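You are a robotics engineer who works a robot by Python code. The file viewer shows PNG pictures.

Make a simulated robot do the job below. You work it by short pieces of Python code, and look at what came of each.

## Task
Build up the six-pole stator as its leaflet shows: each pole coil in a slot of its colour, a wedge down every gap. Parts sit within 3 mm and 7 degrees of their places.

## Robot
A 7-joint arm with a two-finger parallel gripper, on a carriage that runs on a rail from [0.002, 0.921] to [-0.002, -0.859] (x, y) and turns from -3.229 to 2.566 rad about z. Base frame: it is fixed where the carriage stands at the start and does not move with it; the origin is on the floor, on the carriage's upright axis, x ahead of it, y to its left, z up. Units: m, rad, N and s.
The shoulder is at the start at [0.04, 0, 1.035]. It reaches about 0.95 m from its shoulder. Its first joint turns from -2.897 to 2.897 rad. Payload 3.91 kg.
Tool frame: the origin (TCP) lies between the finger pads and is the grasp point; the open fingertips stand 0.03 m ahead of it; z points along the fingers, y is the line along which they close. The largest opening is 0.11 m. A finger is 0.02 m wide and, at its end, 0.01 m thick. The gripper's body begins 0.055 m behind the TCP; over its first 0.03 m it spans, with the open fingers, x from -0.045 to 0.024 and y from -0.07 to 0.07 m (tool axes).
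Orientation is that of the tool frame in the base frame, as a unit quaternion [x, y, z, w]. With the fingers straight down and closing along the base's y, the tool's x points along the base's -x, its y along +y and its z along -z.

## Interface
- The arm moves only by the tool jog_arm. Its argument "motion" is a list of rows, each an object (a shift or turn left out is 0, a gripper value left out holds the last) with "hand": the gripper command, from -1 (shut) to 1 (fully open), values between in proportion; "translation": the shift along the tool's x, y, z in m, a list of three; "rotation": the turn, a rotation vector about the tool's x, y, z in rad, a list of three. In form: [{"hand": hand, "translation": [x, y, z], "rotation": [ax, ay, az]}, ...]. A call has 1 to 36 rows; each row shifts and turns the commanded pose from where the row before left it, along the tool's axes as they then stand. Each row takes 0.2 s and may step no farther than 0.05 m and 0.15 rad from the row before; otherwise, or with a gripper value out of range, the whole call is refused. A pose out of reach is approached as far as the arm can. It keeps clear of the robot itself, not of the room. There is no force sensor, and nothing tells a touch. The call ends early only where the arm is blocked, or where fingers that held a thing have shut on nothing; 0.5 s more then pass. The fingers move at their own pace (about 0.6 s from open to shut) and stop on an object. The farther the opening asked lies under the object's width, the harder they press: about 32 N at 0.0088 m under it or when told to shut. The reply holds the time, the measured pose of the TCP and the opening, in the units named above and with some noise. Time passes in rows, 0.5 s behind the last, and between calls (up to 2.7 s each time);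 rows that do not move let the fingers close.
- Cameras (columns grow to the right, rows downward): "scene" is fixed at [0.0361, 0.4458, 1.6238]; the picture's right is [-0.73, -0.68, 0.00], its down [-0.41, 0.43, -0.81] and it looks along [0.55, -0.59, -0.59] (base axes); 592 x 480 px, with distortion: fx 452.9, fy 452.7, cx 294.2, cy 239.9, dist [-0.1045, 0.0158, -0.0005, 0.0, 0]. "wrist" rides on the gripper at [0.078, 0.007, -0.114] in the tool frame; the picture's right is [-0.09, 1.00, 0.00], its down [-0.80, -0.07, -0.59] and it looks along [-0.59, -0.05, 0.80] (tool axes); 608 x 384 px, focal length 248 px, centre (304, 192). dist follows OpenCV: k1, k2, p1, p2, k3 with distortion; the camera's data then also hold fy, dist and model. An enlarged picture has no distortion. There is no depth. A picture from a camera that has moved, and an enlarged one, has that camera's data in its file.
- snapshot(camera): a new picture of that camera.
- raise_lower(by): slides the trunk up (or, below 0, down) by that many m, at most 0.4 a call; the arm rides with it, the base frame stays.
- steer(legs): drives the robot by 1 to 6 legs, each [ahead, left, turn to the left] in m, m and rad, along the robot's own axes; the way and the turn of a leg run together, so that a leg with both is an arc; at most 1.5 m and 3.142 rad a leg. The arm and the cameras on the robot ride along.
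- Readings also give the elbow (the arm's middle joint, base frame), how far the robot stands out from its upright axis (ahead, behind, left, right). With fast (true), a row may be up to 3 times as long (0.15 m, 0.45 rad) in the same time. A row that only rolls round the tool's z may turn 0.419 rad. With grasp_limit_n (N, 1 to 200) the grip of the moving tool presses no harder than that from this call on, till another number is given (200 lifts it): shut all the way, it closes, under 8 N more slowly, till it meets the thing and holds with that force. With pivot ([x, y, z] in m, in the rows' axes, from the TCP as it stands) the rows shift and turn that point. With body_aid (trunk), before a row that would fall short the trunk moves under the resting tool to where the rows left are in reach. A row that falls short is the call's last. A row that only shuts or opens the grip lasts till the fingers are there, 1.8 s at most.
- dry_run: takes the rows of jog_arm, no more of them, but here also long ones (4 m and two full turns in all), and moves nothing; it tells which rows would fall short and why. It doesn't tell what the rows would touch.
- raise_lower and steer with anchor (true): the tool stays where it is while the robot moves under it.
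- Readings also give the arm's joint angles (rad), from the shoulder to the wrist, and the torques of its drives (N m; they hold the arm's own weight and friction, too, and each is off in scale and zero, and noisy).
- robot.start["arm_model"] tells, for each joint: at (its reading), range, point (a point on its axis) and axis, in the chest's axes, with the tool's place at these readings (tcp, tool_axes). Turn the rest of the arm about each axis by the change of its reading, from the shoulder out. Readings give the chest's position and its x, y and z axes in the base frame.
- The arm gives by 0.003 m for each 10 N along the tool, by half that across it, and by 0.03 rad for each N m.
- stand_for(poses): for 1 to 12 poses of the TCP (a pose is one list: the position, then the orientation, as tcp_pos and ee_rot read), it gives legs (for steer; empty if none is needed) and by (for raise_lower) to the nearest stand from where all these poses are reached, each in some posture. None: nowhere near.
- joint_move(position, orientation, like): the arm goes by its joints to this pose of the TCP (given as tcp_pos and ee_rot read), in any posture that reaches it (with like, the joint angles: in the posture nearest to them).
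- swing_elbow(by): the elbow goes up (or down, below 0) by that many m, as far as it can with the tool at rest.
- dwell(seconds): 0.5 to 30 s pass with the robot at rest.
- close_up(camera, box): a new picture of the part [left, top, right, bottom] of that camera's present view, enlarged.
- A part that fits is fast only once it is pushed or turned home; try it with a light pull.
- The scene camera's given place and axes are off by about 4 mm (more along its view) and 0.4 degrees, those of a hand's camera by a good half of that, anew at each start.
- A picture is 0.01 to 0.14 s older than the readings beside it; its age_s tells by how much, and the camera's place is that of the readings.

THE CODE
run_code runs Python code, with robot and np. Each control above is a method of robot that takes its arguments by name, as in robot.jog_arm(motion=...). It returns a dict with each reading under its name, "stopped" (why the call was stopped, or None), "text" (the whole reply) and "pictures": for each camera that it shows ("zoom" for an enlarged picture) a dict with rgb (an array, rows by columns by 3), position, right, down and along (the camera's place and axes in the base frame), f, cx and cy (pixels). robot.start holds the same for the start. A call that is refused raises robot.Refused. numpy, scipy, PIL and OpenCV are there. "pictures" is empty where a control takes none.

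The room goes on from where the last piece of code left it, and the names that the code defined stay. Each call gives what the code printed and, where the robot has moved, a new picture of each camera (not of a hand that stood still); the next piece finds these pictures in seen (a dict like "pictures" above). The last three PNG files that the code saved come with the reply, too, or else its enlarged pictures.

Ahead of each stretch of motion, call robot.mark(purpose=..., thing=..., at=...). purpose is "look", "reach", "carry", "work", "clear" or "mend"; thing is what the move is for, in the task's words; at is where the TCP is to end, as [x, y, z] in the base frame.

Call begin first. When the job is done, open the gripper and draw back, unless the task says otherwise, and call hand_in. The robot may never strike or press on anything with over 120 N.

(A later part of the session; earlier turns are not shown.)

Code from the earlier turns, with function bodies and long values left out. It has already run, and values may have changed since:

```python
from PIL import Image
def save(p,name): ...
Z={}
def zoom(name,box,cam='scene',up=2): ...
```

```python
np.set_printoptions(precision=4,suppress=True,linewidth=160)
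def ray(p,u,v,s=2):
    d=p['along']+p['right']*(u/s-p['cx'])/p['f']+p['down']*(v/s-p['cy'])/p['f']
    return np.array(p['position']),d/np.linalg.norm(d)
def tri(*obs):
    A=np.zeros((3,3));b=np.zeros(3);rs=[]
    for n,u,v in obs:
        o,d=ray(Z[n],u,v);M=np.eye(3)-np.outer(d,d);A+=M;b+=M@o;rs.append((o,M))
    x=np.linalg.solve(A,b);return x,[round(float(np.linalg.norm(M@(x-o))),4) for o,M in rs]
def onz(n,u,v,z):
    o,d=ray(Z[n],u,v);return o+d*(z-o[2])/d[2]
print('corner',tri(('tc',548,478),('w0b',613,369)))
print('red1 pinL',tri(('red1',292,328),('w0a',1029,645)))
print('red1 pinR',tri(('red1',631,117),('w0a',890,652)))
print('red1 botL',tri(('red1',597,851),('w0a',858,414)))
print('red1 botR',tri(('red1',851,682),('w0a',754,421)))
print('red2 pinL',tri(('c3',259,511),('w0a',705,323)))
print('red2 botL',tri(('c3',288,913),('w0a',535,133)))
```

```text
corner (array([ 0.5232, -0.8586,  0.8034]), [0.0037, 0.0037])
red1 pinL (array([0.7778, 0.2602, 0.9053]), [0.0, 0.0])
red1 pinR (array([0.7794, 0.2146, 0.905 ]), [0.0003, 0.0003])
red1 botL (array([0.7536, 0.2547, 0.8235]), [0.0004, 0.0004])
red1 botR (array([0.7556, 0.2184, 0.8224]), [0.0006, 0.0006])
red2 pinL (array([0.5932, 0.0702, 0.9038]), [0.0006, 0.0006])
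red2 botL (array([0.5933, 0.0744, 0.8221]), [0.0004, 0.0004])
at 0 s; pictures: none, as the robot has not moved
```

```python
from scipy.optimize import least_squares
from scipy.spatial.transform import Rotation as Rot
import cv2
ZT=0.822
def proj(p,X,s=2):
    X=np.atleast_2d(X)-p['position']; w=X@p['along']
    return np.stack([(X@p['right']/w*p['f']+p['cx'])*s,(X@p['down']/w*p['f']+p['cy'])*s],1)
def height(n,u,v,xy):
    r=least_squares(lambda z:(proj(Z[n],[xy[0],xy[1],z[0]])[0]-[u,v]),[0.9]);return r.x[0],r.fun
b=onz('red1',433,797,ZT);print(b,height('red1',275,380,b))
b=onz('red1',597,851,ZT);print(b,height('red1',451,439,b))
b=onz('c3',288,913,ZT);print(b,height('c3',241,553,b))
b=onz('c2',563,799,ZT);print(b,height('c2',517,357,b))
H=0.8995
top={k:onz('red1',*v,H) for k,v in dict(oL=(267,368),iL=(275,380),oR=(665,121),iR=(674,131),soL=(443,428),siL=(451,439),soR=(711,257),siR=(719,267)).items()}
o=(top['oL']+top['oR'])/2;t=top['oL']-top['oR'];t/=np.linalg.norm(t);u=np.cross(t,[0,0,1])
print(o,u)
for k,v in top.items(): print(k,((v-o)@u*1000).round(1),((v-o)@t*1000).round(1))
for zs in (0.884,0.886,0.888):
    print(zs,[ (((onz('red1',*v,zs)-o)@u*1000).round(1).item(),((onz('red1',*v,zs)-o)@t*1000).round(1).item()) for v in [(487,512),(472,531),(497,534),(507,515),(533,520),(523,543),(553,546),(771,402),(769,380),(742,385),(741,363),(767,360),(766,342),(745,343)]])
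    b=onz('red1',553,546,zs);print(height('red1',640,812,b))
dots=dict(r1=(688,120),b1=(1016,299),y1=(927,575),r2=(468,660),b2=(137,453),y2=(266,190))
for zr in (0.89,0.90):
    P=np.array([onz('ring',*v,zr) for v in dots.values()]);c=P.mean(0);print(c,np.linalg.norm(P-c,axis=1),np.degrees(np.arctan2(P[:,1]-c[1],P[:,0]-c[0])))
zoom('plate',[225,225,355,315]);
```

```text
[0.7773 0.2644 0.822 ] (np.float64(0.8998990020493268), array([-1.9202,  0.7384]))
[0.7544 0.2545 0.822 ] (np.float64(0.89876658161471), array([-4.7043,  1.7295]))
[0.5928 0.0745 0.822 ] (np.float64(0.8982719507874082), array([-2.4975,  0.3431]))
[ 0.702  -0.0407  0.822 ] (np.float64(0.8990108469068574), array([-3.1193,  0.3461]))
[0.7809 0.237  0.8995] [ 0.9994  0.0341 -0.    ]
oL -0.0 26.9
iL -2.5 27.2
oR -0.0 -26.9
iR -2.4 -26.7
soL -24.6 17.8
siL -26.9 18.1
soR -24.5 -18.3
siR -26.7 -18.1
0.884 [(-25.4, 16.6), (-26.8, 19.4), (-29.5, 17.7), (-27.7, 15.3), (-30.8, 13.6), (-33.1, 16.3), (-36.2, 14.2), (-35.9, -15.7), (-32.6, -17.4), (-30.8, -14.8), (-27.6, -16.7), (-29.5, -19.1), (-26.9, -20.6), (-25.0, -18.8)]
(np.float64(0.8347822416297439), array([ 7.8354, -2.8198]))
0.886 [(-27.4, 17.2), (-28.7, 20.0), (-31.4, 18.2), (-29.6, 15.9), (-32.7, 14.2), (-35.0, 16.9), (-38.1, 14.8), (-37.8, -15.0), (-34.5, -16.8), (-32.7, -14.1), (-29.5, -16.0), (-31.5, -18.4), (-28.8, -19.9), (-27.0, -18.1)]
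(np.float64(0.8369152985666822), array([ 7.8354, -2.8198]))
0.888 [(-29.3, 17.8), (-30.6, 20.6), (-33.3, 18.8), (-31.5, 16.5), (-34.6, 14.8), (-36.9, 17.5), (-40.0, 15.4), (-39.7, -14.3), (-36.4, -16.1), (-34.6, -13.4), (-31.4, -15.3), (-33.4, -17.7), (-30.7, -19.2), (-28.9, -17.4)]
(np.float64(0.8390483555003762), array([ 7.8354, -2.8198]))
[ 0.7038 -0.2457  0.89  ] [0.0859 0.0859 0.0865 0.0859 0.086  0.0866] [ -60.2619 -120.6081  179.6188  119.8621   59.3465   -0.3332]
[ 0.6947 -0.2363  0.9   ] [0.0847 0.0848 0.0853 0.0847 0.0848 0.0854] [ -60.2619 -120.6081  179.6188  119.8621   59.3465   -0.3332]
plate 4.53 times; it has an f, cx and cy of its own (483, 592, 3)
at 0 s; pictures: plate.png
```

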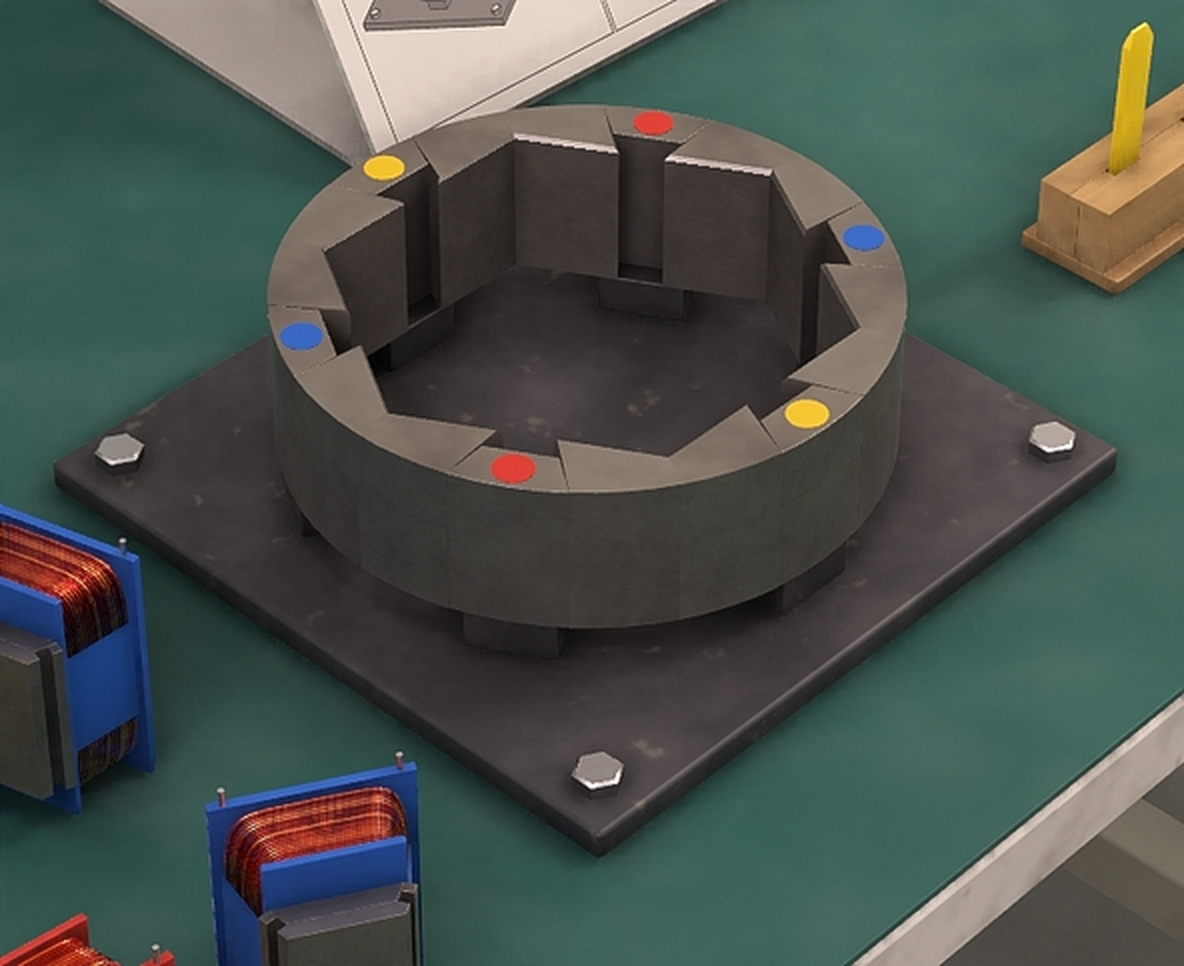

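```python
L,R_,F=[onz('plate',*v,ZT) for v in [(55,486),(1115,470),(598,857)]];print(L,R_,F,(L+R_)/2)
for zr in (0.898,0.90,0.902,0.904):
    P=np.array([onz('ring',*v,zr) for v in dots.values()]);c=P.mean(0);print(c)
zr=0.902
P=np.array([onz('ring',*v,zr) for v in dots.values()]);c=P.mean(0)
def loc(X,c,ang):
    u=np.array([np.cos(ang),np.sin(ang),0]);t=np.array([-u[1],u[0],0]);d=X-c;return np.array([d@u,d@t,d[2]])*1000
a=np.radians(119.6)
for v in [(440,600),(415,624),(545,644),(538,617),(272,573),(714,642),(366,665),(555,697)]: print(v,loc(onz('ring',*v,zr),c,a))
a=np.radians(-60.4)
for v in [(630,161),(623,136),(735,151),(711,172),(470,136),(874,194)]: print(v,loc(onz('ring',*v,zr),c,a))
b=onz('ring',632,167,zr-.001);print(height('ring',633,361,b))
# dovetail of red2
oL,oR=onz('c3',241,553,H),onz('c3',566,372,H);o=(oL+oR)/2;t=oL-oR;ang=np.arctan2(t[1],t[0])+np.pi/2;print(o,np.degrees(ang),np.linalg.norm(t))
for v in [(373,552),(385,599),(509,529),(455,507)]: print(loc(onz('c3',*v,0.8855),o,ang))
b=onz('c3',509,529,.8855);print(height('c3',528,742,b),height('c3',519,762,b))
# rack
for v in [(135,843),(293,927),(998,424)]: print(onz('rack',*v,ZT))
b=onz('rack',293,927,ZT);print(height('rack',293,908,b))
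b=onz('rack',272,890,ZT+.006);print(b,height('rack',278,795,b))
```

```text
[ 0.8138 -0.1275  0.822 ] [ 0.585  -0.3529  0.822 ] [ 0.5867 -0.1269  0.822 ] [ 0.6994 -0.2402  0.822 ]
[ 0.6965 -0.2382  0.898 ]
[ 0.6947 -0.2363  0.9   ]
[ 0.6929 -0.2344  0.902 ]
[ 0.691  -0.2325  0.904 ]
(440, 600) [69.679  -8.6953  0.    ]
(415, 624) [ 77.1447 -11.2352   0.    ]
(545, 644) [77.075  12.3918  0.    ]
(538, 617) [70.1641  9.3427  0.    ]
(272, 573) [ 69.4199 -39.7311   0.    ]
(714, 642) [69.5526 41.0906  0.    ]
(366, 665) [ 89.9959 -16.5879   0.    ]
(555, 697) [90.5834 17.6526  0.    ]
(630, 161) [68.3622  7.9338  0.    ]
(623, 136) [76.199  11.2615  0.    ]
(735, 151) [ 76.4215 -11.0921   0.    ]
(711, 172) [68.4917 -8.1635  0.    ]
(470, 136) [69.1722 40.2423  0.    ]
(874, 194) [ 68.794 -40.317   0.   ]
(np.float64(0.8538409558723635), array([-0.7029,  0.0016]))
[0.588  0.0483 0.8995] 172.1835727674793 0.05375037924190883
[ -0.1033  -6.7011 -14.    ]
[  8.2746 -10.0753 -14.    ]
[  8.3391  10.5362 -14.    ]
[  0.0835   6.8693 -14.    ]
(np.float64(0.8405158642903616), array([ 2.8287, -0.2918])) (np.float64(0.8364015867151148), array([13.7751, -1.4208]))
[ 0.6775 -0.4231  0.822 ]
[ 0.638  -0.4228  0.822 ]
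[ 0.6369 -0.6683  0.822 ]
(np.float64(0.8266833235263907), array([1.4381, 0.1273]))
[ 0.6438 -0.4229  0.828 ] (np.float64(0.8509538800968203), array([1.9138, 0.1643]))
at 0 s; pictures: none, as the robot has not moved
```

```python
ZP=0.9045
pins=dict(R1=('red1',(631,117),(292,328)),R2=('c3',(259,511),(534,356)),B2=('c3',(945,31),(644,92)),B1=('c2',(658,220),(360,111)),Y1=('c1',(314,83),(396,219)),Y2=('c1',(577,585),(726,421)))
coil={}
for k,(n,a,b) in pins.items():
    A,B=onz(n,*a,ZP),onz(n,*b,ZP);t=B-A;ang=np.arctan2(t[1],t[0])-np.pi/2;ang=(ang+np.pi)%(2*np.pi)-np.pi
    u=np.array([np.cos(ang),np.sin(ang),0]);o=(A+B)/2+u*.00125
    coil[k]=(o,ang);print(k,o,np.degrees(ang).round(1),np.linalg.norm(t).round(4),'grip',o-u*.0135)
for vb,vt in [((303,716),(334,479)),((425,632),(459,399)),((540,549),(566,314)),((655,473),(683,238)),((767,396),(794,165)),((876,324),(917,99))]:
    b=onz('rack',*vb,0.851);print(b,height('rack',*vt,b))
def Rtool(phi):
    # phi: azimuth of tool +y in base, fingers down
    y=np.array([np.cos(phi),np.sin(phi),0]);z=np.array([0,0,-1.]);return np.stack([np.cross(y,z),y,z],1)
def quat(phi): return Rot.from_matrix(Rtool(phi)).as_quat().tolist()
for ph in (2,182):
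    print(robot.stand_for(poses=[[0.768,0.2365,0.918]+quat(np.radians(ph)),[0.768,0.2365,1.02]+quat(np.radians(ph))])['text'])
print(robot.stand_for(poses=[[0.757,-.24,0.925]+quat(0),[0.757,-.24,1.02]+quat(0)])['text'])
```

```text
R1 [0.7808 0.2372 0.9045] 2.2 0.0457 grip [0.7673 0.2367 0.9045]
R2 [0.5878 0.0484 0.9045] 172.7 0.0456 grip [0.6012 0.0467 0.9045]
B2 [ 0.6036 -0.0409  0.9045] -30.4 0.0456 grip [ 0.592  -0.0341  0.9045]
B1 [ 0.7259 -0.0615  0.9045] -74.6 0.0458 grip [ 0.7224 -0.0485  0.9045]
Y1 [0.8355 0.0219 0.9045] 74.1 0.0459 grip [0.8318 0.0089 0.9045]
Y2 [0.7166 0.0403 0.9045] -161.4 0.0454 grip [0.7294 0.0446 0.9045]
[ 0.6565 -0.4465  0.851 ] (np.float64(0.9068744018100867), array([-10.3861,  -0.9097]))
[ 0.6564 -0.4859  0.851 ] (np.float64(0.9064690216316322), array([-10.8696,  -1.0848]))
[ 0.6571 -0.5253  0.851 ] (np.float64(0.9071745930376738), array([-0.1349, -0.015 ]))
[ 0.6563 -0.5641  0.851 ] (np.float64(0.9076294650107224), array([0.4729, 0.0578]))
[ 0.6562 -0.604   0.851 ] (np.float64(0.9070888810788504), array([3.3877, 0.4502]))
[ 0.6554 -0.6432  0.851 ] (np.float64(0.9065451971956293), array([-8.8666, -1.2693]))
legs: None
by: None
legs: None
by: None
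legs: None
by: None
at 0 s; pictures: scene, wrist
```

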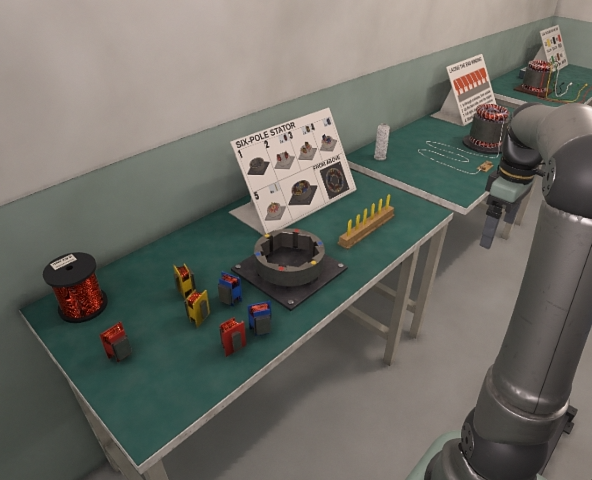

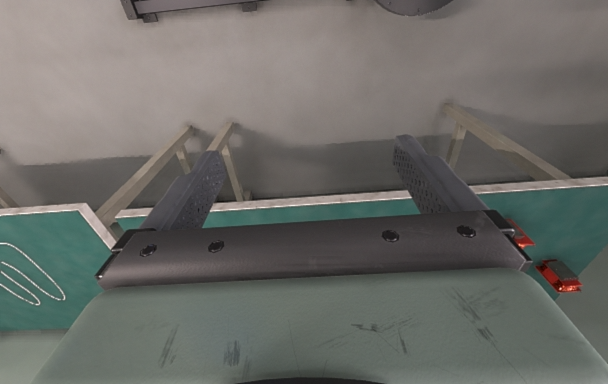

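```python
am=robot.start['arm_model'];q0=np.array(am['at']);PT=np.array(am['point']);AX=np.array(am['axis']);AX/=np.linalg.norm(AX,axis=1)[:,None];RNG=np.array(am['range'])
def fk(q,full=False):
    R=np.eye(3);t=np.zeros(3);pts=[];axs=[]
    for i in range(7):
        pts.append(R@PT[i]+t);axs.append(R@AX[i])
        Ri=Rot.from_rotvec(AX[i]*(q[i]-q0[i])).as_matrix();ti=PT[i]-Ri@PT[i]
        t=R@ti+t;R=R@Ri
    p=R@np.array(am['tcp'])+t;Rt=R@np.array(am['tool_axes']).T
    return (p,Rt,np.array(pts),np.array(axs)) if full else (p,Rt)
print(fk(np.zeros(7),True))
for q4 in (0.035,.2,.3,.4,.5,.6,.8,1.0):
    P=fk([0,0,0,q4,0,0,0],True)[2];print(q4,np.linalg.norm(P[5]-P[1]))
cur_p=np.array(robot.start['tcp_pos']);cur_R=Rot.from_quat(robot.start['ee_rot']).as_matrix()
def dry(p,R,p0=None,R0=None):
    p0=cur_p if p0 is None else p0;R0=cur_R if R0 is None else R0
    return robot.dry_run(motion=[dict(translation=(R0.T@(np.array(p)-p0)).tolist(),rotation=Rot.from_matrix(R0.T@R).as_rotvec().tolist())])['text']
for x in (0.72,0.74,0.757,0.768):
    print(x,dry([x,0,0.92],Rtool(np.pi/2)))
for x in (0.70,0.72,0.74,0.75):
    print(x,robot.stand_for(poses=[[x,-.24,0.925]+quat(0)])['text'])
```

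```text
(array([ 0.04  , -0.0001,  0.945 ]), array([[ 1.    ,  0.0002,  0.0001],
       [-0.0002,  1.    , -0.0001],
       [-0.0001,  0.0001,  1.    ]]), array([[ 0.04  ,  0.    , -0.16  ],
       [ 0.04  ,  0.    ,  0.    ],
       [ 0.04  ,  0.    ,  0.114 ],
       [ 0.0778,  0.    ,  0.38  ],
       [ 0.0399,  0.    ,  0.4952],
       [ 0.04  , -0.    ,  0.74  ],
       [ 0.04  , -0.    ,  0.81  ]]), array([[ 0.    ,  0.    , -1.    ],
       [ 0.0001,  1.    ,  0.    ],
       [-0.    ,  0.    ,  1.    ],
       [ 0.0001,  1.    ,  0.    ],
       [ 0.0001, -0.    ,  1.    ],
       [ 0.0001,  1.    ,  0.0001],
       [ 0.0001, -0.0001,  1.    ]]))
0.035 0.7411972151483446
0.2 0.7438395813716437
0.3 0.7429799195901964
0.4 0.7402645267242954
0.5 0.7357002045760322
0.6 0.7292983868341458
0.8 0.7110509804443396
1.0 0.6857050785208417
0.72 every row is in reach
0.74 every row is in reach
0.757 every row is in reach
0.768 every row is in reach
0.7 legs: [[-0.0003, -0.1518, 0.0]]
by: 0.1
0.72 legs: [[-0.0003, -0.1518, 0.0]]
by: 0.1
0.74 legs: [[-0.0003, -0.1518, 0.0]]
by: 0.1
0.75 legs: None
by: None
at 0 s; pictures: scene, wrist
```

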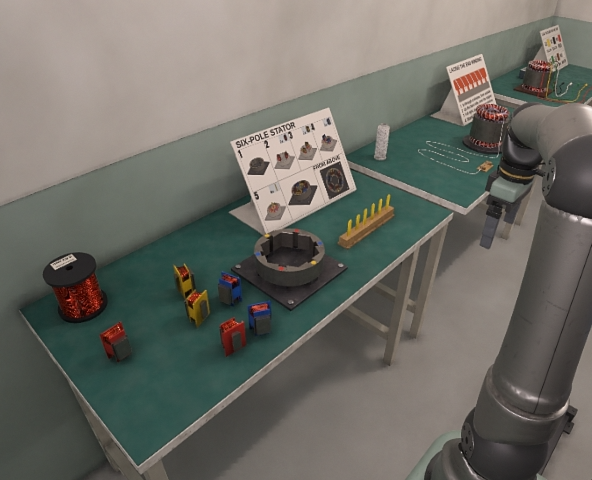

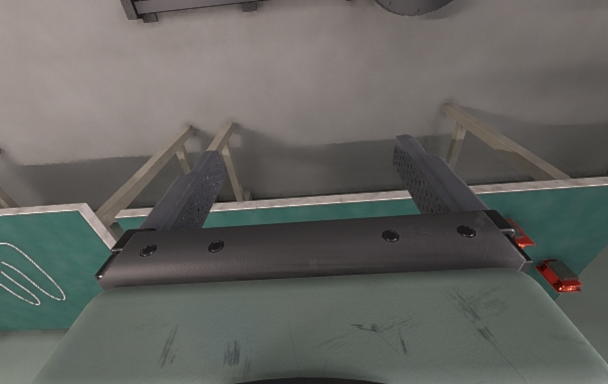

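```python
zoom('g0',[465,170,545,255]); zoom('fl',[140,135,250,235],cam='wrist'); zoom('fr',[375,120,485,220],cam='wrist');
```

```text
g0 5.48 times; it has an f, cx and cy of its own (483, 592, 3)
fl 3.84 times; it has an f, cx and cy of its own (384, 608, 3)
fr 3.84 times; it has an f, cx and cy of its own (384, 608, 3)
at 0 s; pictures: g0.png, fl.png, fr.png
```

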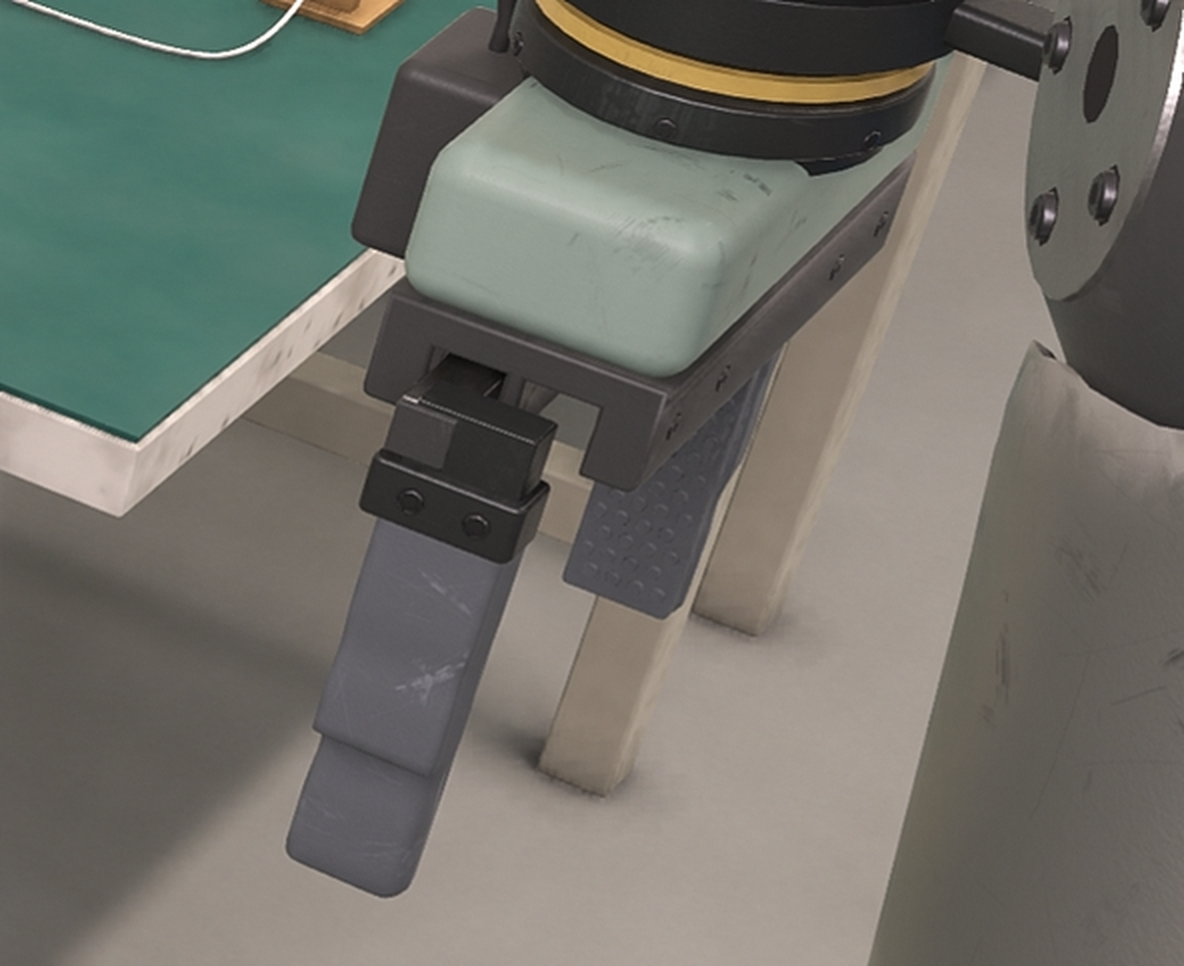

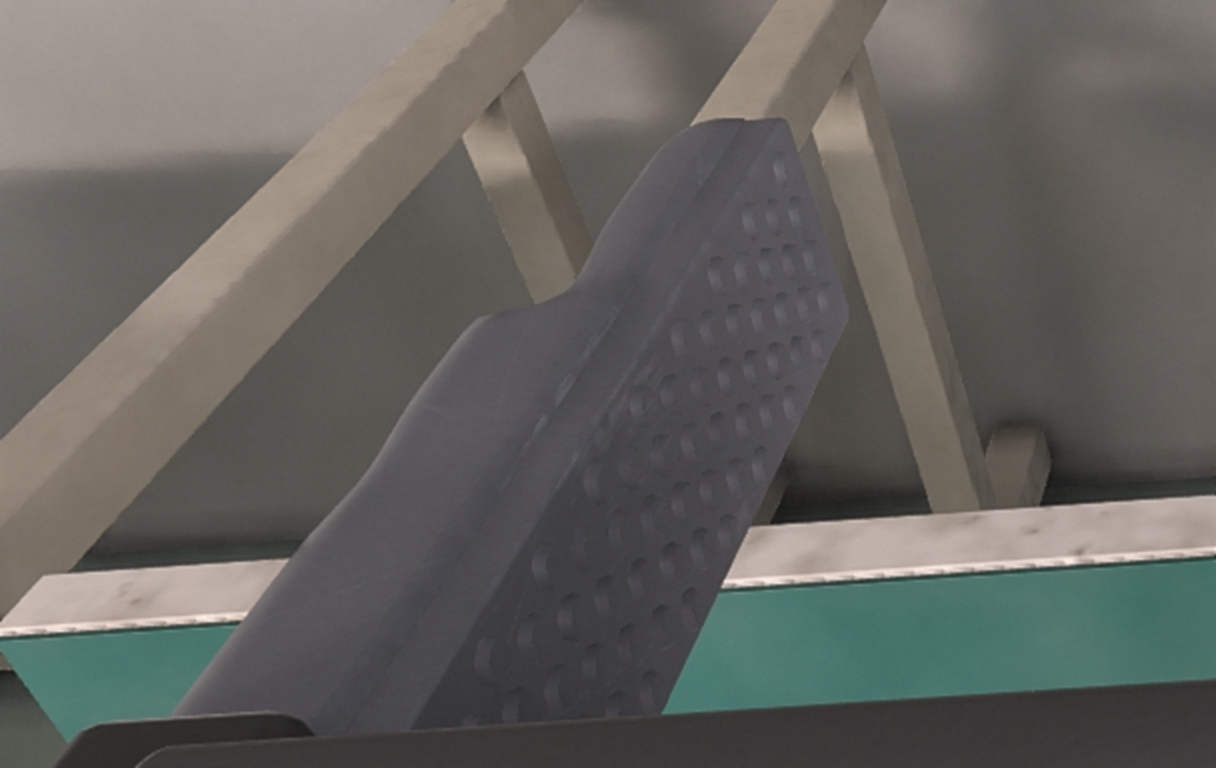

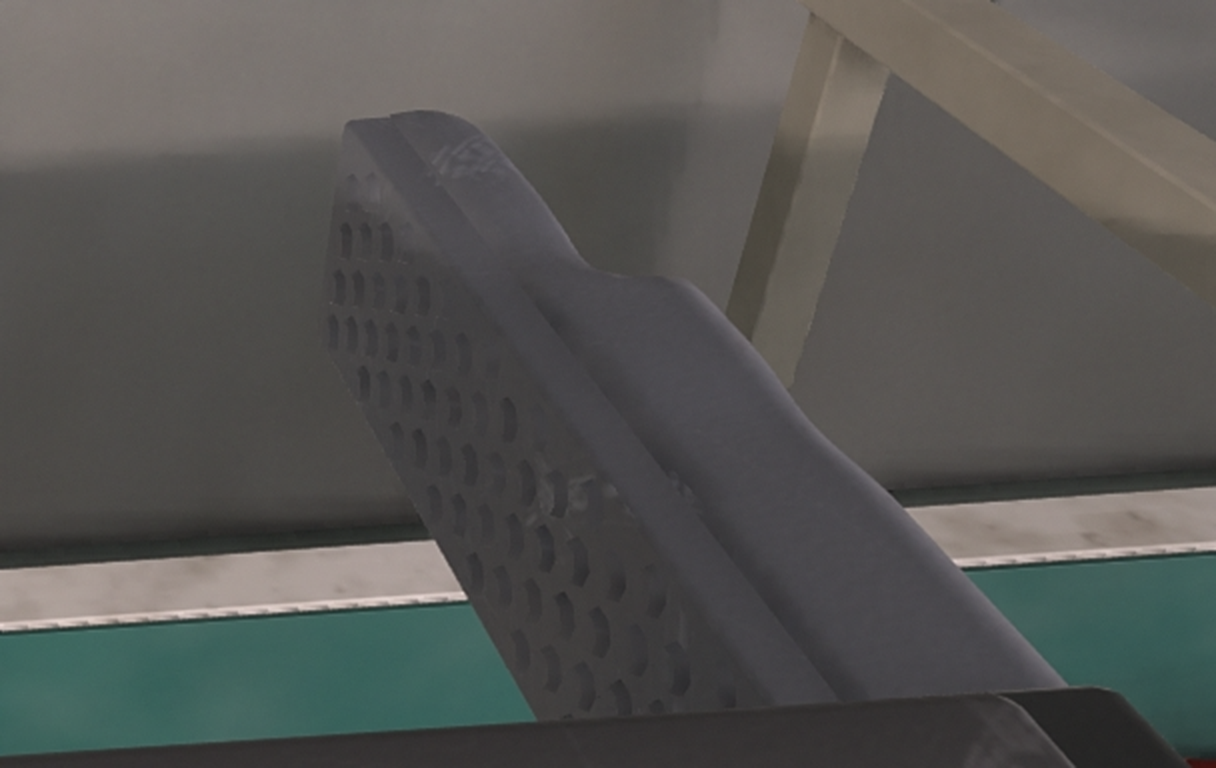

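```python
for i in range(3):
    r=robot.snapshot(camera='wrist');print(r.keys(),r['text'],r['pictures']['wrist']['position'],r['pictures']['wrist']['along'])
p=Z['fl'];print('cam in tool',cur_R.T@(p['position']-cur_p),cur_R.T@p['right'],cur_R.T@p['down'],cur_R.T@p['along'])
for n,u,v,y in [('fl',786,119,-.055),('fl',848,318,-.055),('fr',345,121,.055),('fr',321,338,.055)]:
    o,d=ray(Z[n],u,v);o=cur_R.T@(o-cur_p);d=cur_R.T@d;print(n,o+d*(0.03-o[2])/d[2])
for u,v,y in [(562,580,-.055),(668,620,-.055)]:
    o,d=ray(Z['g0'],u,v);o=cur_R.T@(o-cur_p);d=cur_R.T@d;print(o+d*(y-o[1])/d[1])
# rectify the leaflet's panels
p=Z['l1'];src=np.float32([[292,302],[689,120],[868,660],[483,861]])/2
S=4;W=228*S;Hm=cv2.getPerspectiveTransform(src-.5,np.float32([[0,0],[W,0],[W,W],[0,W]]))
im=cv2.warpPerspective(p['rgb'],Hm,(W,W),flags=cv2.INTER_CUBIC);Image.fromarray(im).save('above.png')
def Kof(p): return np.array([[p['f'],0,p['cx']-.5],[0,p['f'],p['cy']-.5],[0,0,1]])
H2=np.array([[1,0,1300],[0,1,100],[0,0,1]])@Hm@Kof(Z['l1'])@np.linalg.inv(Kof(Z['l2']))
im=cv2.warpPerspective(Z['l2']['rgb'],H2,(1200,1000),flags=cv2.INTER_CUBIC);Image.fromarray(im).save('fin.png')
```

```text
dict_keys(['stopped', 'text', 'taken', 'pictures']) taken [ 0.159  -0.3698  1.2499] [ 0.5921 -0.0528 -0.8041]
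dict_keys(['stopped', 'text', 'taken', 'pictures']) taken [ 0.159  -0.3698  1.2499] [ 0.5921 -0.0528 -0.8041]
dict_keys(['stopped', 'text', 'taken', 'pictures']) taken [ 0.159  -0.3698  1.2499] [ 0.5921 -0.0528 -0.8041]
cam in tool [ 0.0763  0.0094 -0.1146] [-0.0875  0.9961  0.001 ] [-0.8011 -0.0697 -0.5944] [-0.5921 -0.0528  0.8041]
fl [ 0.0078 -0.0524  0.03  ]
fl [-0.0121 -0.0526  0.03  ]
fr [0.0081 0.0604 0.03  ]
fr [-0.0121  0.061   0.03  ]
[-0.0143 -0.055   0.039 ]
[ 0.0058 -0.055   0.0389]
at 0 s; pictures: above.png, fin.png
```

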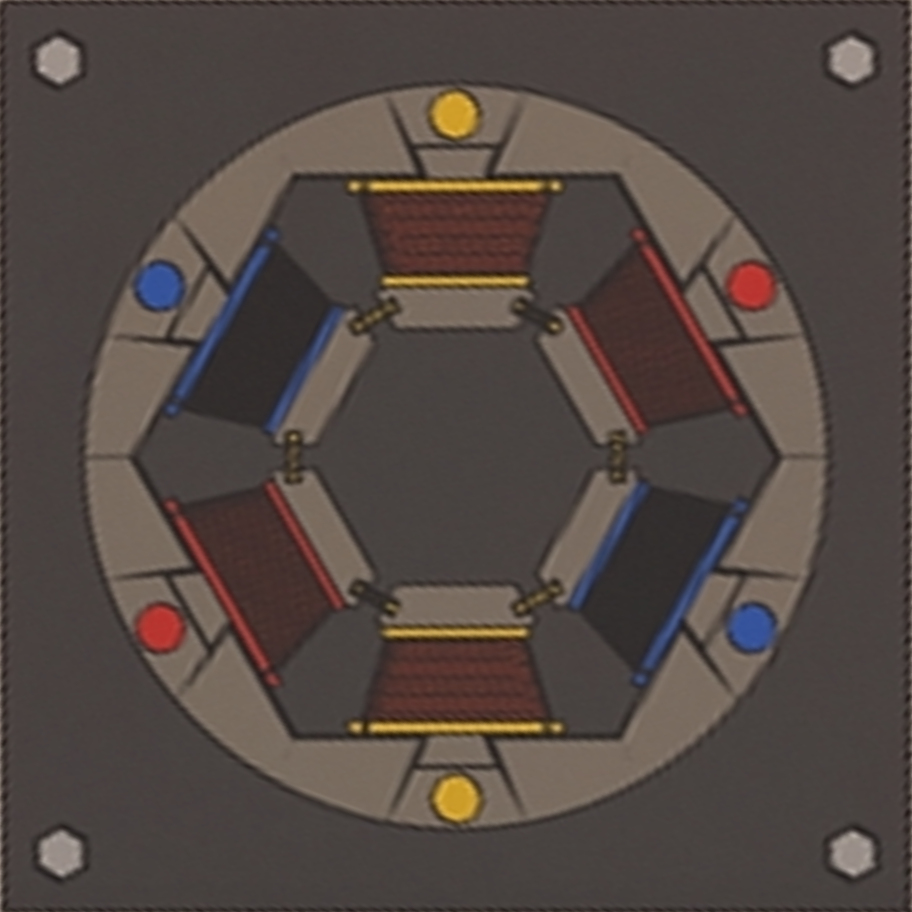

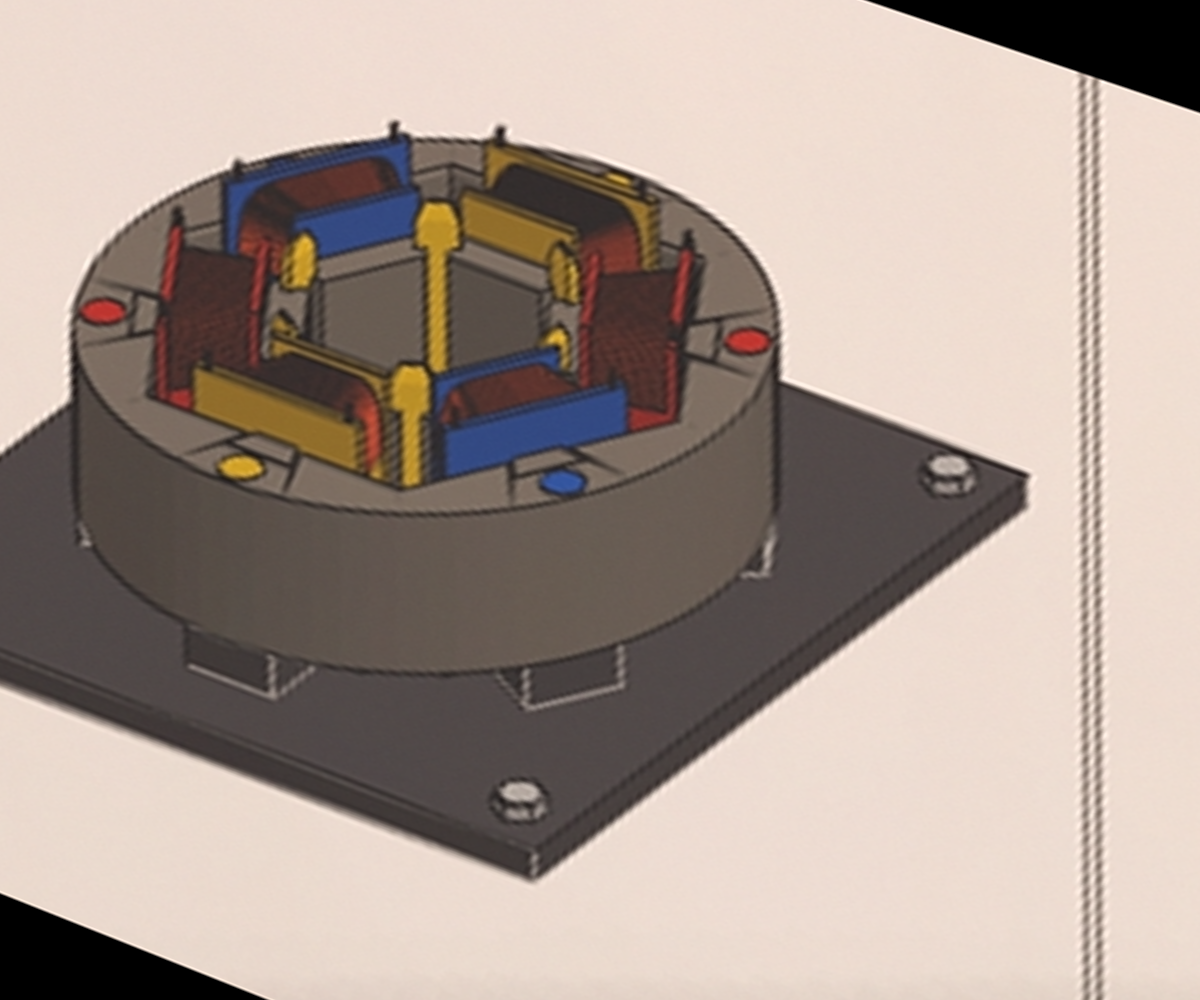

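```python
from scipy.spatial.transform import Slerp
class St: pass
S=St();S.p=cur_p.copy();S.R=cur_R.copy();S.cp=cur_p.copy();S.cR=cur_R.copy();S.hand=1.0;S.log=[];S.r=robot.start
def hand_of(w): return float(np.clip(w/0.11*2-1,-1,1))
def upd(r,resync=False,quiet=False):
    S.r=r;S.p=np.array(r['tcp_pos']);S.R=Rot.from_quat(r['ee_rot']).as_matrix()
    if resync or r['stopped']: S.cp=S.p.copy();S.cR=S.R.copy()
    S.log.append({k:v for k,v in r.items() if k!='pictures'}|dict(cp=S.cp.copy(),cR=S.cR.copy()))
    if not quiet: print('t',r['clock'],'stop',r['stopped'],'p',S.p,'err mm',((S.p-S.cp)*1000).round(1),'rot mrad',(Rot.from_matrix(S.R@S.cR.T).as_rotvec()*1000).round(1),'open',r['opening'],'\n  q',r['joint angles'],'tau',r['joint torques'],'chest',r['chest position'])
    return r
def plan(wps,v=0.2,w=0.68,a=0.5,rad=0.04,vend=None):
    # wps: list of (p,R); rounded polyline from the commanded pose, trapezoid speed
    P=[S.cp]+[np.array(x[0],float) for x in wps];Rs=[S.cR]+[x[1] for x in wps]
    ang=[np.linalg.norm(Rot.from_matrix(Rs[i].T@Rs[i+1]).as_rotvec()) for i in range(len(wps))]
    ln=[np.linalg.norm(P[i+1]-P[i]) for i in range(len(wps))]
    sl=Slerp(np.arange(len(P)),Rot.from_matrix(np.array(Rs)))
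    Q=[np.r_[P[i],i] for i in range(len(P))];pts=[Q[0]]
    def line(b): 
        a0=pts[-1]
        for s in np.linspace(0,1,60)[1:]: pts.append(a0+(b-a0)*s)
    for i in range(1,len(P)-1):
        A=Q[i]+(Q[i-1]-Q[i])*min(.5,rad/max(ln[i-1],1e-6));B=Q[i]+(Q[i+1]-Q[i])*min(.5,rad/max(ln[i],1e-6));line(A)
        for s in np.linspace(0,1,40)[1:]: pts.append((1-s)**2*A+2*s*(1-s)*Q[i]+s*s*B)
    line(Q[-1]);pts=np.array(pts);pts[:,3]=np.clip(pts[:,3],0,len(wps));RR=sl(pts[:,3])
    ds=np.maximum(np.linalg.norm(np.diff(pts[:,:3],axis=0),axis=1),(RR[:-1].inv()*RR[1:]).magnitude()*v/w)+1e-9
    s=np.r_[0,np.cumsum(ds)];Lg=s[-1]
    sm=(s[1:]+s[:-1])/2;vel=np.minimum(v,np.minimum(np.sqrt(2*a*sm),np.sqrt(2*a*(Lg-sm))))
    t=np.r_[0,np.cumsum(ds/np.maximum(vel,1e-5))];n=max(1,int(np.ceil(t[-1]/0.2)))
    tt=np.linspace(0,t[-1],n+1)[1:];X=np.stack([np.interp(tt,t,pts[:,k]) for k in range(4)],1)
    return list(zip(X[:,:3],sl(X[:,3]).as_matrix()))
def rows_of(poses,hand=None,hand_at=0):
    p,R=S.cp,S.cR;rows=[]
    for i,(p1,R1) in enumerate(poses):
        row=dict(translation=(R.T@(p1-p)).tolist(),rotation=Rot.from_matrix(R.T@R1).as_rotvec().tolist())
        if hand is not None and i>=hand_at: row['hand']=hand
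        rows.append(row);p,R=p1,R1
    return rows
def go(wps,hand=None,hand_at=0,check=True,test=False,kw={},**k):
    poses=plan(wps,**k);rows=rows_of(poses,hand,hand_at)
    if check or test:
        d=robot.dry_run(motion=rows)['text']
        if test or not d.startswith('every row is in reach'): print(len(rows),'rows; dry:',d);return None
    r=robot.jog_arm(motion=rows,**kw);S.cp,S.cR=poses[-1][0].copy(),poses[-1][1].copy()
    if hand is not None:S.hand=hand
    return upd(r)
robot.mark(purpose='reach',thing='red pole coil',at=[0.767,0.237,0.918])
upd(robot.raise_lower(by=0.1,anchor=True),resync=True)
r=go([([0.53,-0.22,1.11],Rtool(np.radians(112)))],hand=hand_of(0.062))
p=r['pictures']['wrist'];print(S.R.T@(p['position']-S.p),S.R.T@p['along'])
```

```text
t 2.0 stop None p [ 0.236  -0.3773  1.1337] err mm [0. 0. 0.] rot mrad [0. 0. 0.] open 0.11 
  q [0.859, 0.176, -0.26, 1.969, 0.054, 1.002, -1.143] tau [-0.28, -12.29, -0.43, -7.88, -0.19, 0.05, -0.04] chest [0.0009, -0.0001, 1.1335]
t 4.7 stop None p [ 0.5305 -0.2214  1.113 ] err mm [ 0.5 -1.4  3. ] rot mrad [-0.8  3.9  2.6] open 0.0622 
  q [0.422, 0.468, -0.002, 1.6, 0.0, 1.077, -0.81] tau [-0.02, -17.25, 0.38, -7.68, -0.15, 0.01, -0.2] chest [0.0009, -0.0001, 1.1334]
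Traceback (most recent call last):
  File "code14", line 50, in <module>
    p=r['pictures']['wrist'];print(S.R.T@(p['position']-S.p),S.R.T@p['along'])
      ~~~~~~~~~~~~~^^^^^^^^^
KeyError: 'wrist'
at 5 s; pictures: scene, wrist
```

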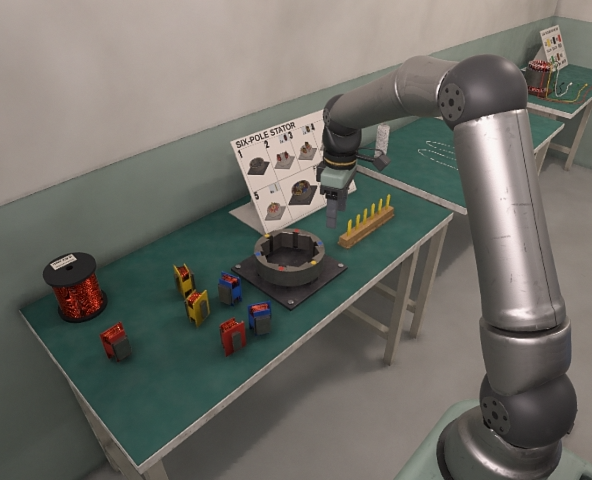

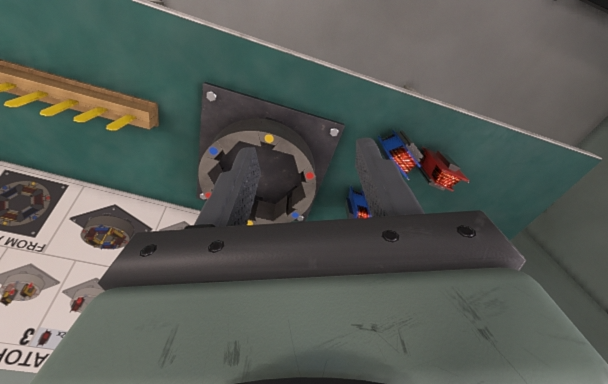

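```python
import time
def mosaic(name,box,cam='wrist',k=6):
    # stitch zoom tiles into one undistorted picture at k times
    W,Hh=(608,384) if cam=='wrist' else (592,480);f0,cx0,cy0=(248,304,192) if cam=='wrist' else (452.9,294.2,239.9)
    tw,th=W/k,Hh/k;ov=0.96 if cam=='wrist' else 0.9
    nx=max(1,int(np.ceil((box[2]-box[0]-tw)/(tw*ov)-1e-6))+1);ny=max(1,int(np.ceil((box[3]-box[1]-th)/(th*ov)-1e-6))+1)
    xs=np.linspace(box[0],box[2]-tw,nx) if nx>1 else [(box[0]+box[2]-tw)/2];ys=np.linspace(box[1],box[3]-th,ny) if ny>1 else [(box[1]+box[3]-th)/2]
    T=[]
    for y in ys:
        for x in xs:
            x=float(np.clip(x,0,W-tw));y=float(np.clip(y,0,Hh-th))
            T.append(robot.close_up(camera=cam,box=[x,y,x+tw,y+th])['pictures']['zoom'])
    F=f0*k
    x0=int(np.floor(min(-p['cx']/p['f'] for p in T)*F));x1=int(np.ceil(max((p['rgb'].shape[1]-p['cx'])/p['f'] for p in T)*F))
    y0=int(np.floor(min(-p['cy']/p['f'] for p in T)*F));y1=int(np.ceil(max((p['rgb'].shape[0]-p['cy'])/p['f'] for p in T)*F))
    acc=np.zeros((y1-y0,x1-x0,3),np.float32);ws=np.zeros((y1-y0,x1-x0),np.float32)
    for p in T:
        s=F/p['f'];M=np.array([[s,0,(0.5-p['cx'])*s-x0-.5],[0,s,(0.5-p['cy'])*s-y0-.5]]);h,w=p['rgb'].shape[:2]
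        wt=np.minimum(np.minimum(np.arange(h),np.arange(h)[::-1])[:,None],np.minimum(np.arange(w),np.arange(w)[::-1])[None]).clip(0,12).astype(np.float32)
        wt=cv2.warpAffine(wt,M,ws.shape[::-1]);acc+=cv2.warpAffine(p['rgb'].astype(np.float32),M,ws.shape[::-1],flags=cv2.INTER_CUBIC,borderMode=cv2.BORDER_REPLICATE)*wt[...,None];ws+=wt
    out=dict(T[0]);out.update(rgb=(acc/np.maximum(ws,1e-6)[...,None]).clip(0,255).astype(np.uint8),valid=ws>1,f=F,cx=-x0,cy=-y0,cam=cam,tp=S.p.copy(),tR=S.R.copy(),cp=S.cp.copy(),cR=S.cR.copy(),opening=S.r['opening'],q=S.r['joint angles'])
    Z[name]=out;return out
def show(name,crop=None,s=1,fn=None):
    im=Image.fromarray(Z[name]['rgb'])
    if crop: im=im.crop(crop)
    if s!=1: im=im.resize((int(im.width*s),int(im.height*s)),Image.LANCZOS)
    im.save((fn or name)+'.png')
t0=time.time();p=mosaic('v1',[0,50,490,235],k=5);print(time.time()-t0,p['rgb'].shape,p['cx'],p['cy'])
print(S.R.T@(p['position']-S.p),S.R.T@p['along'],S.R.T@p['right']);print(seen['wrist']['position'],p['position'])
show('v1',crop=(900,100,2400,900),s=.8)
```

```text
11.470280408859253 (925, 2450, 3) 1520 710
[ 0.076   0.006  -0.1134] [-0.5918 -0.051   0.8044] [-0.0894  0.996  -0.0027]
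[ 0.4583 -0.2444  1.2267] [ 0.4583 -0.2444  1.2267]
at 5 s; pictures: v1.png
```

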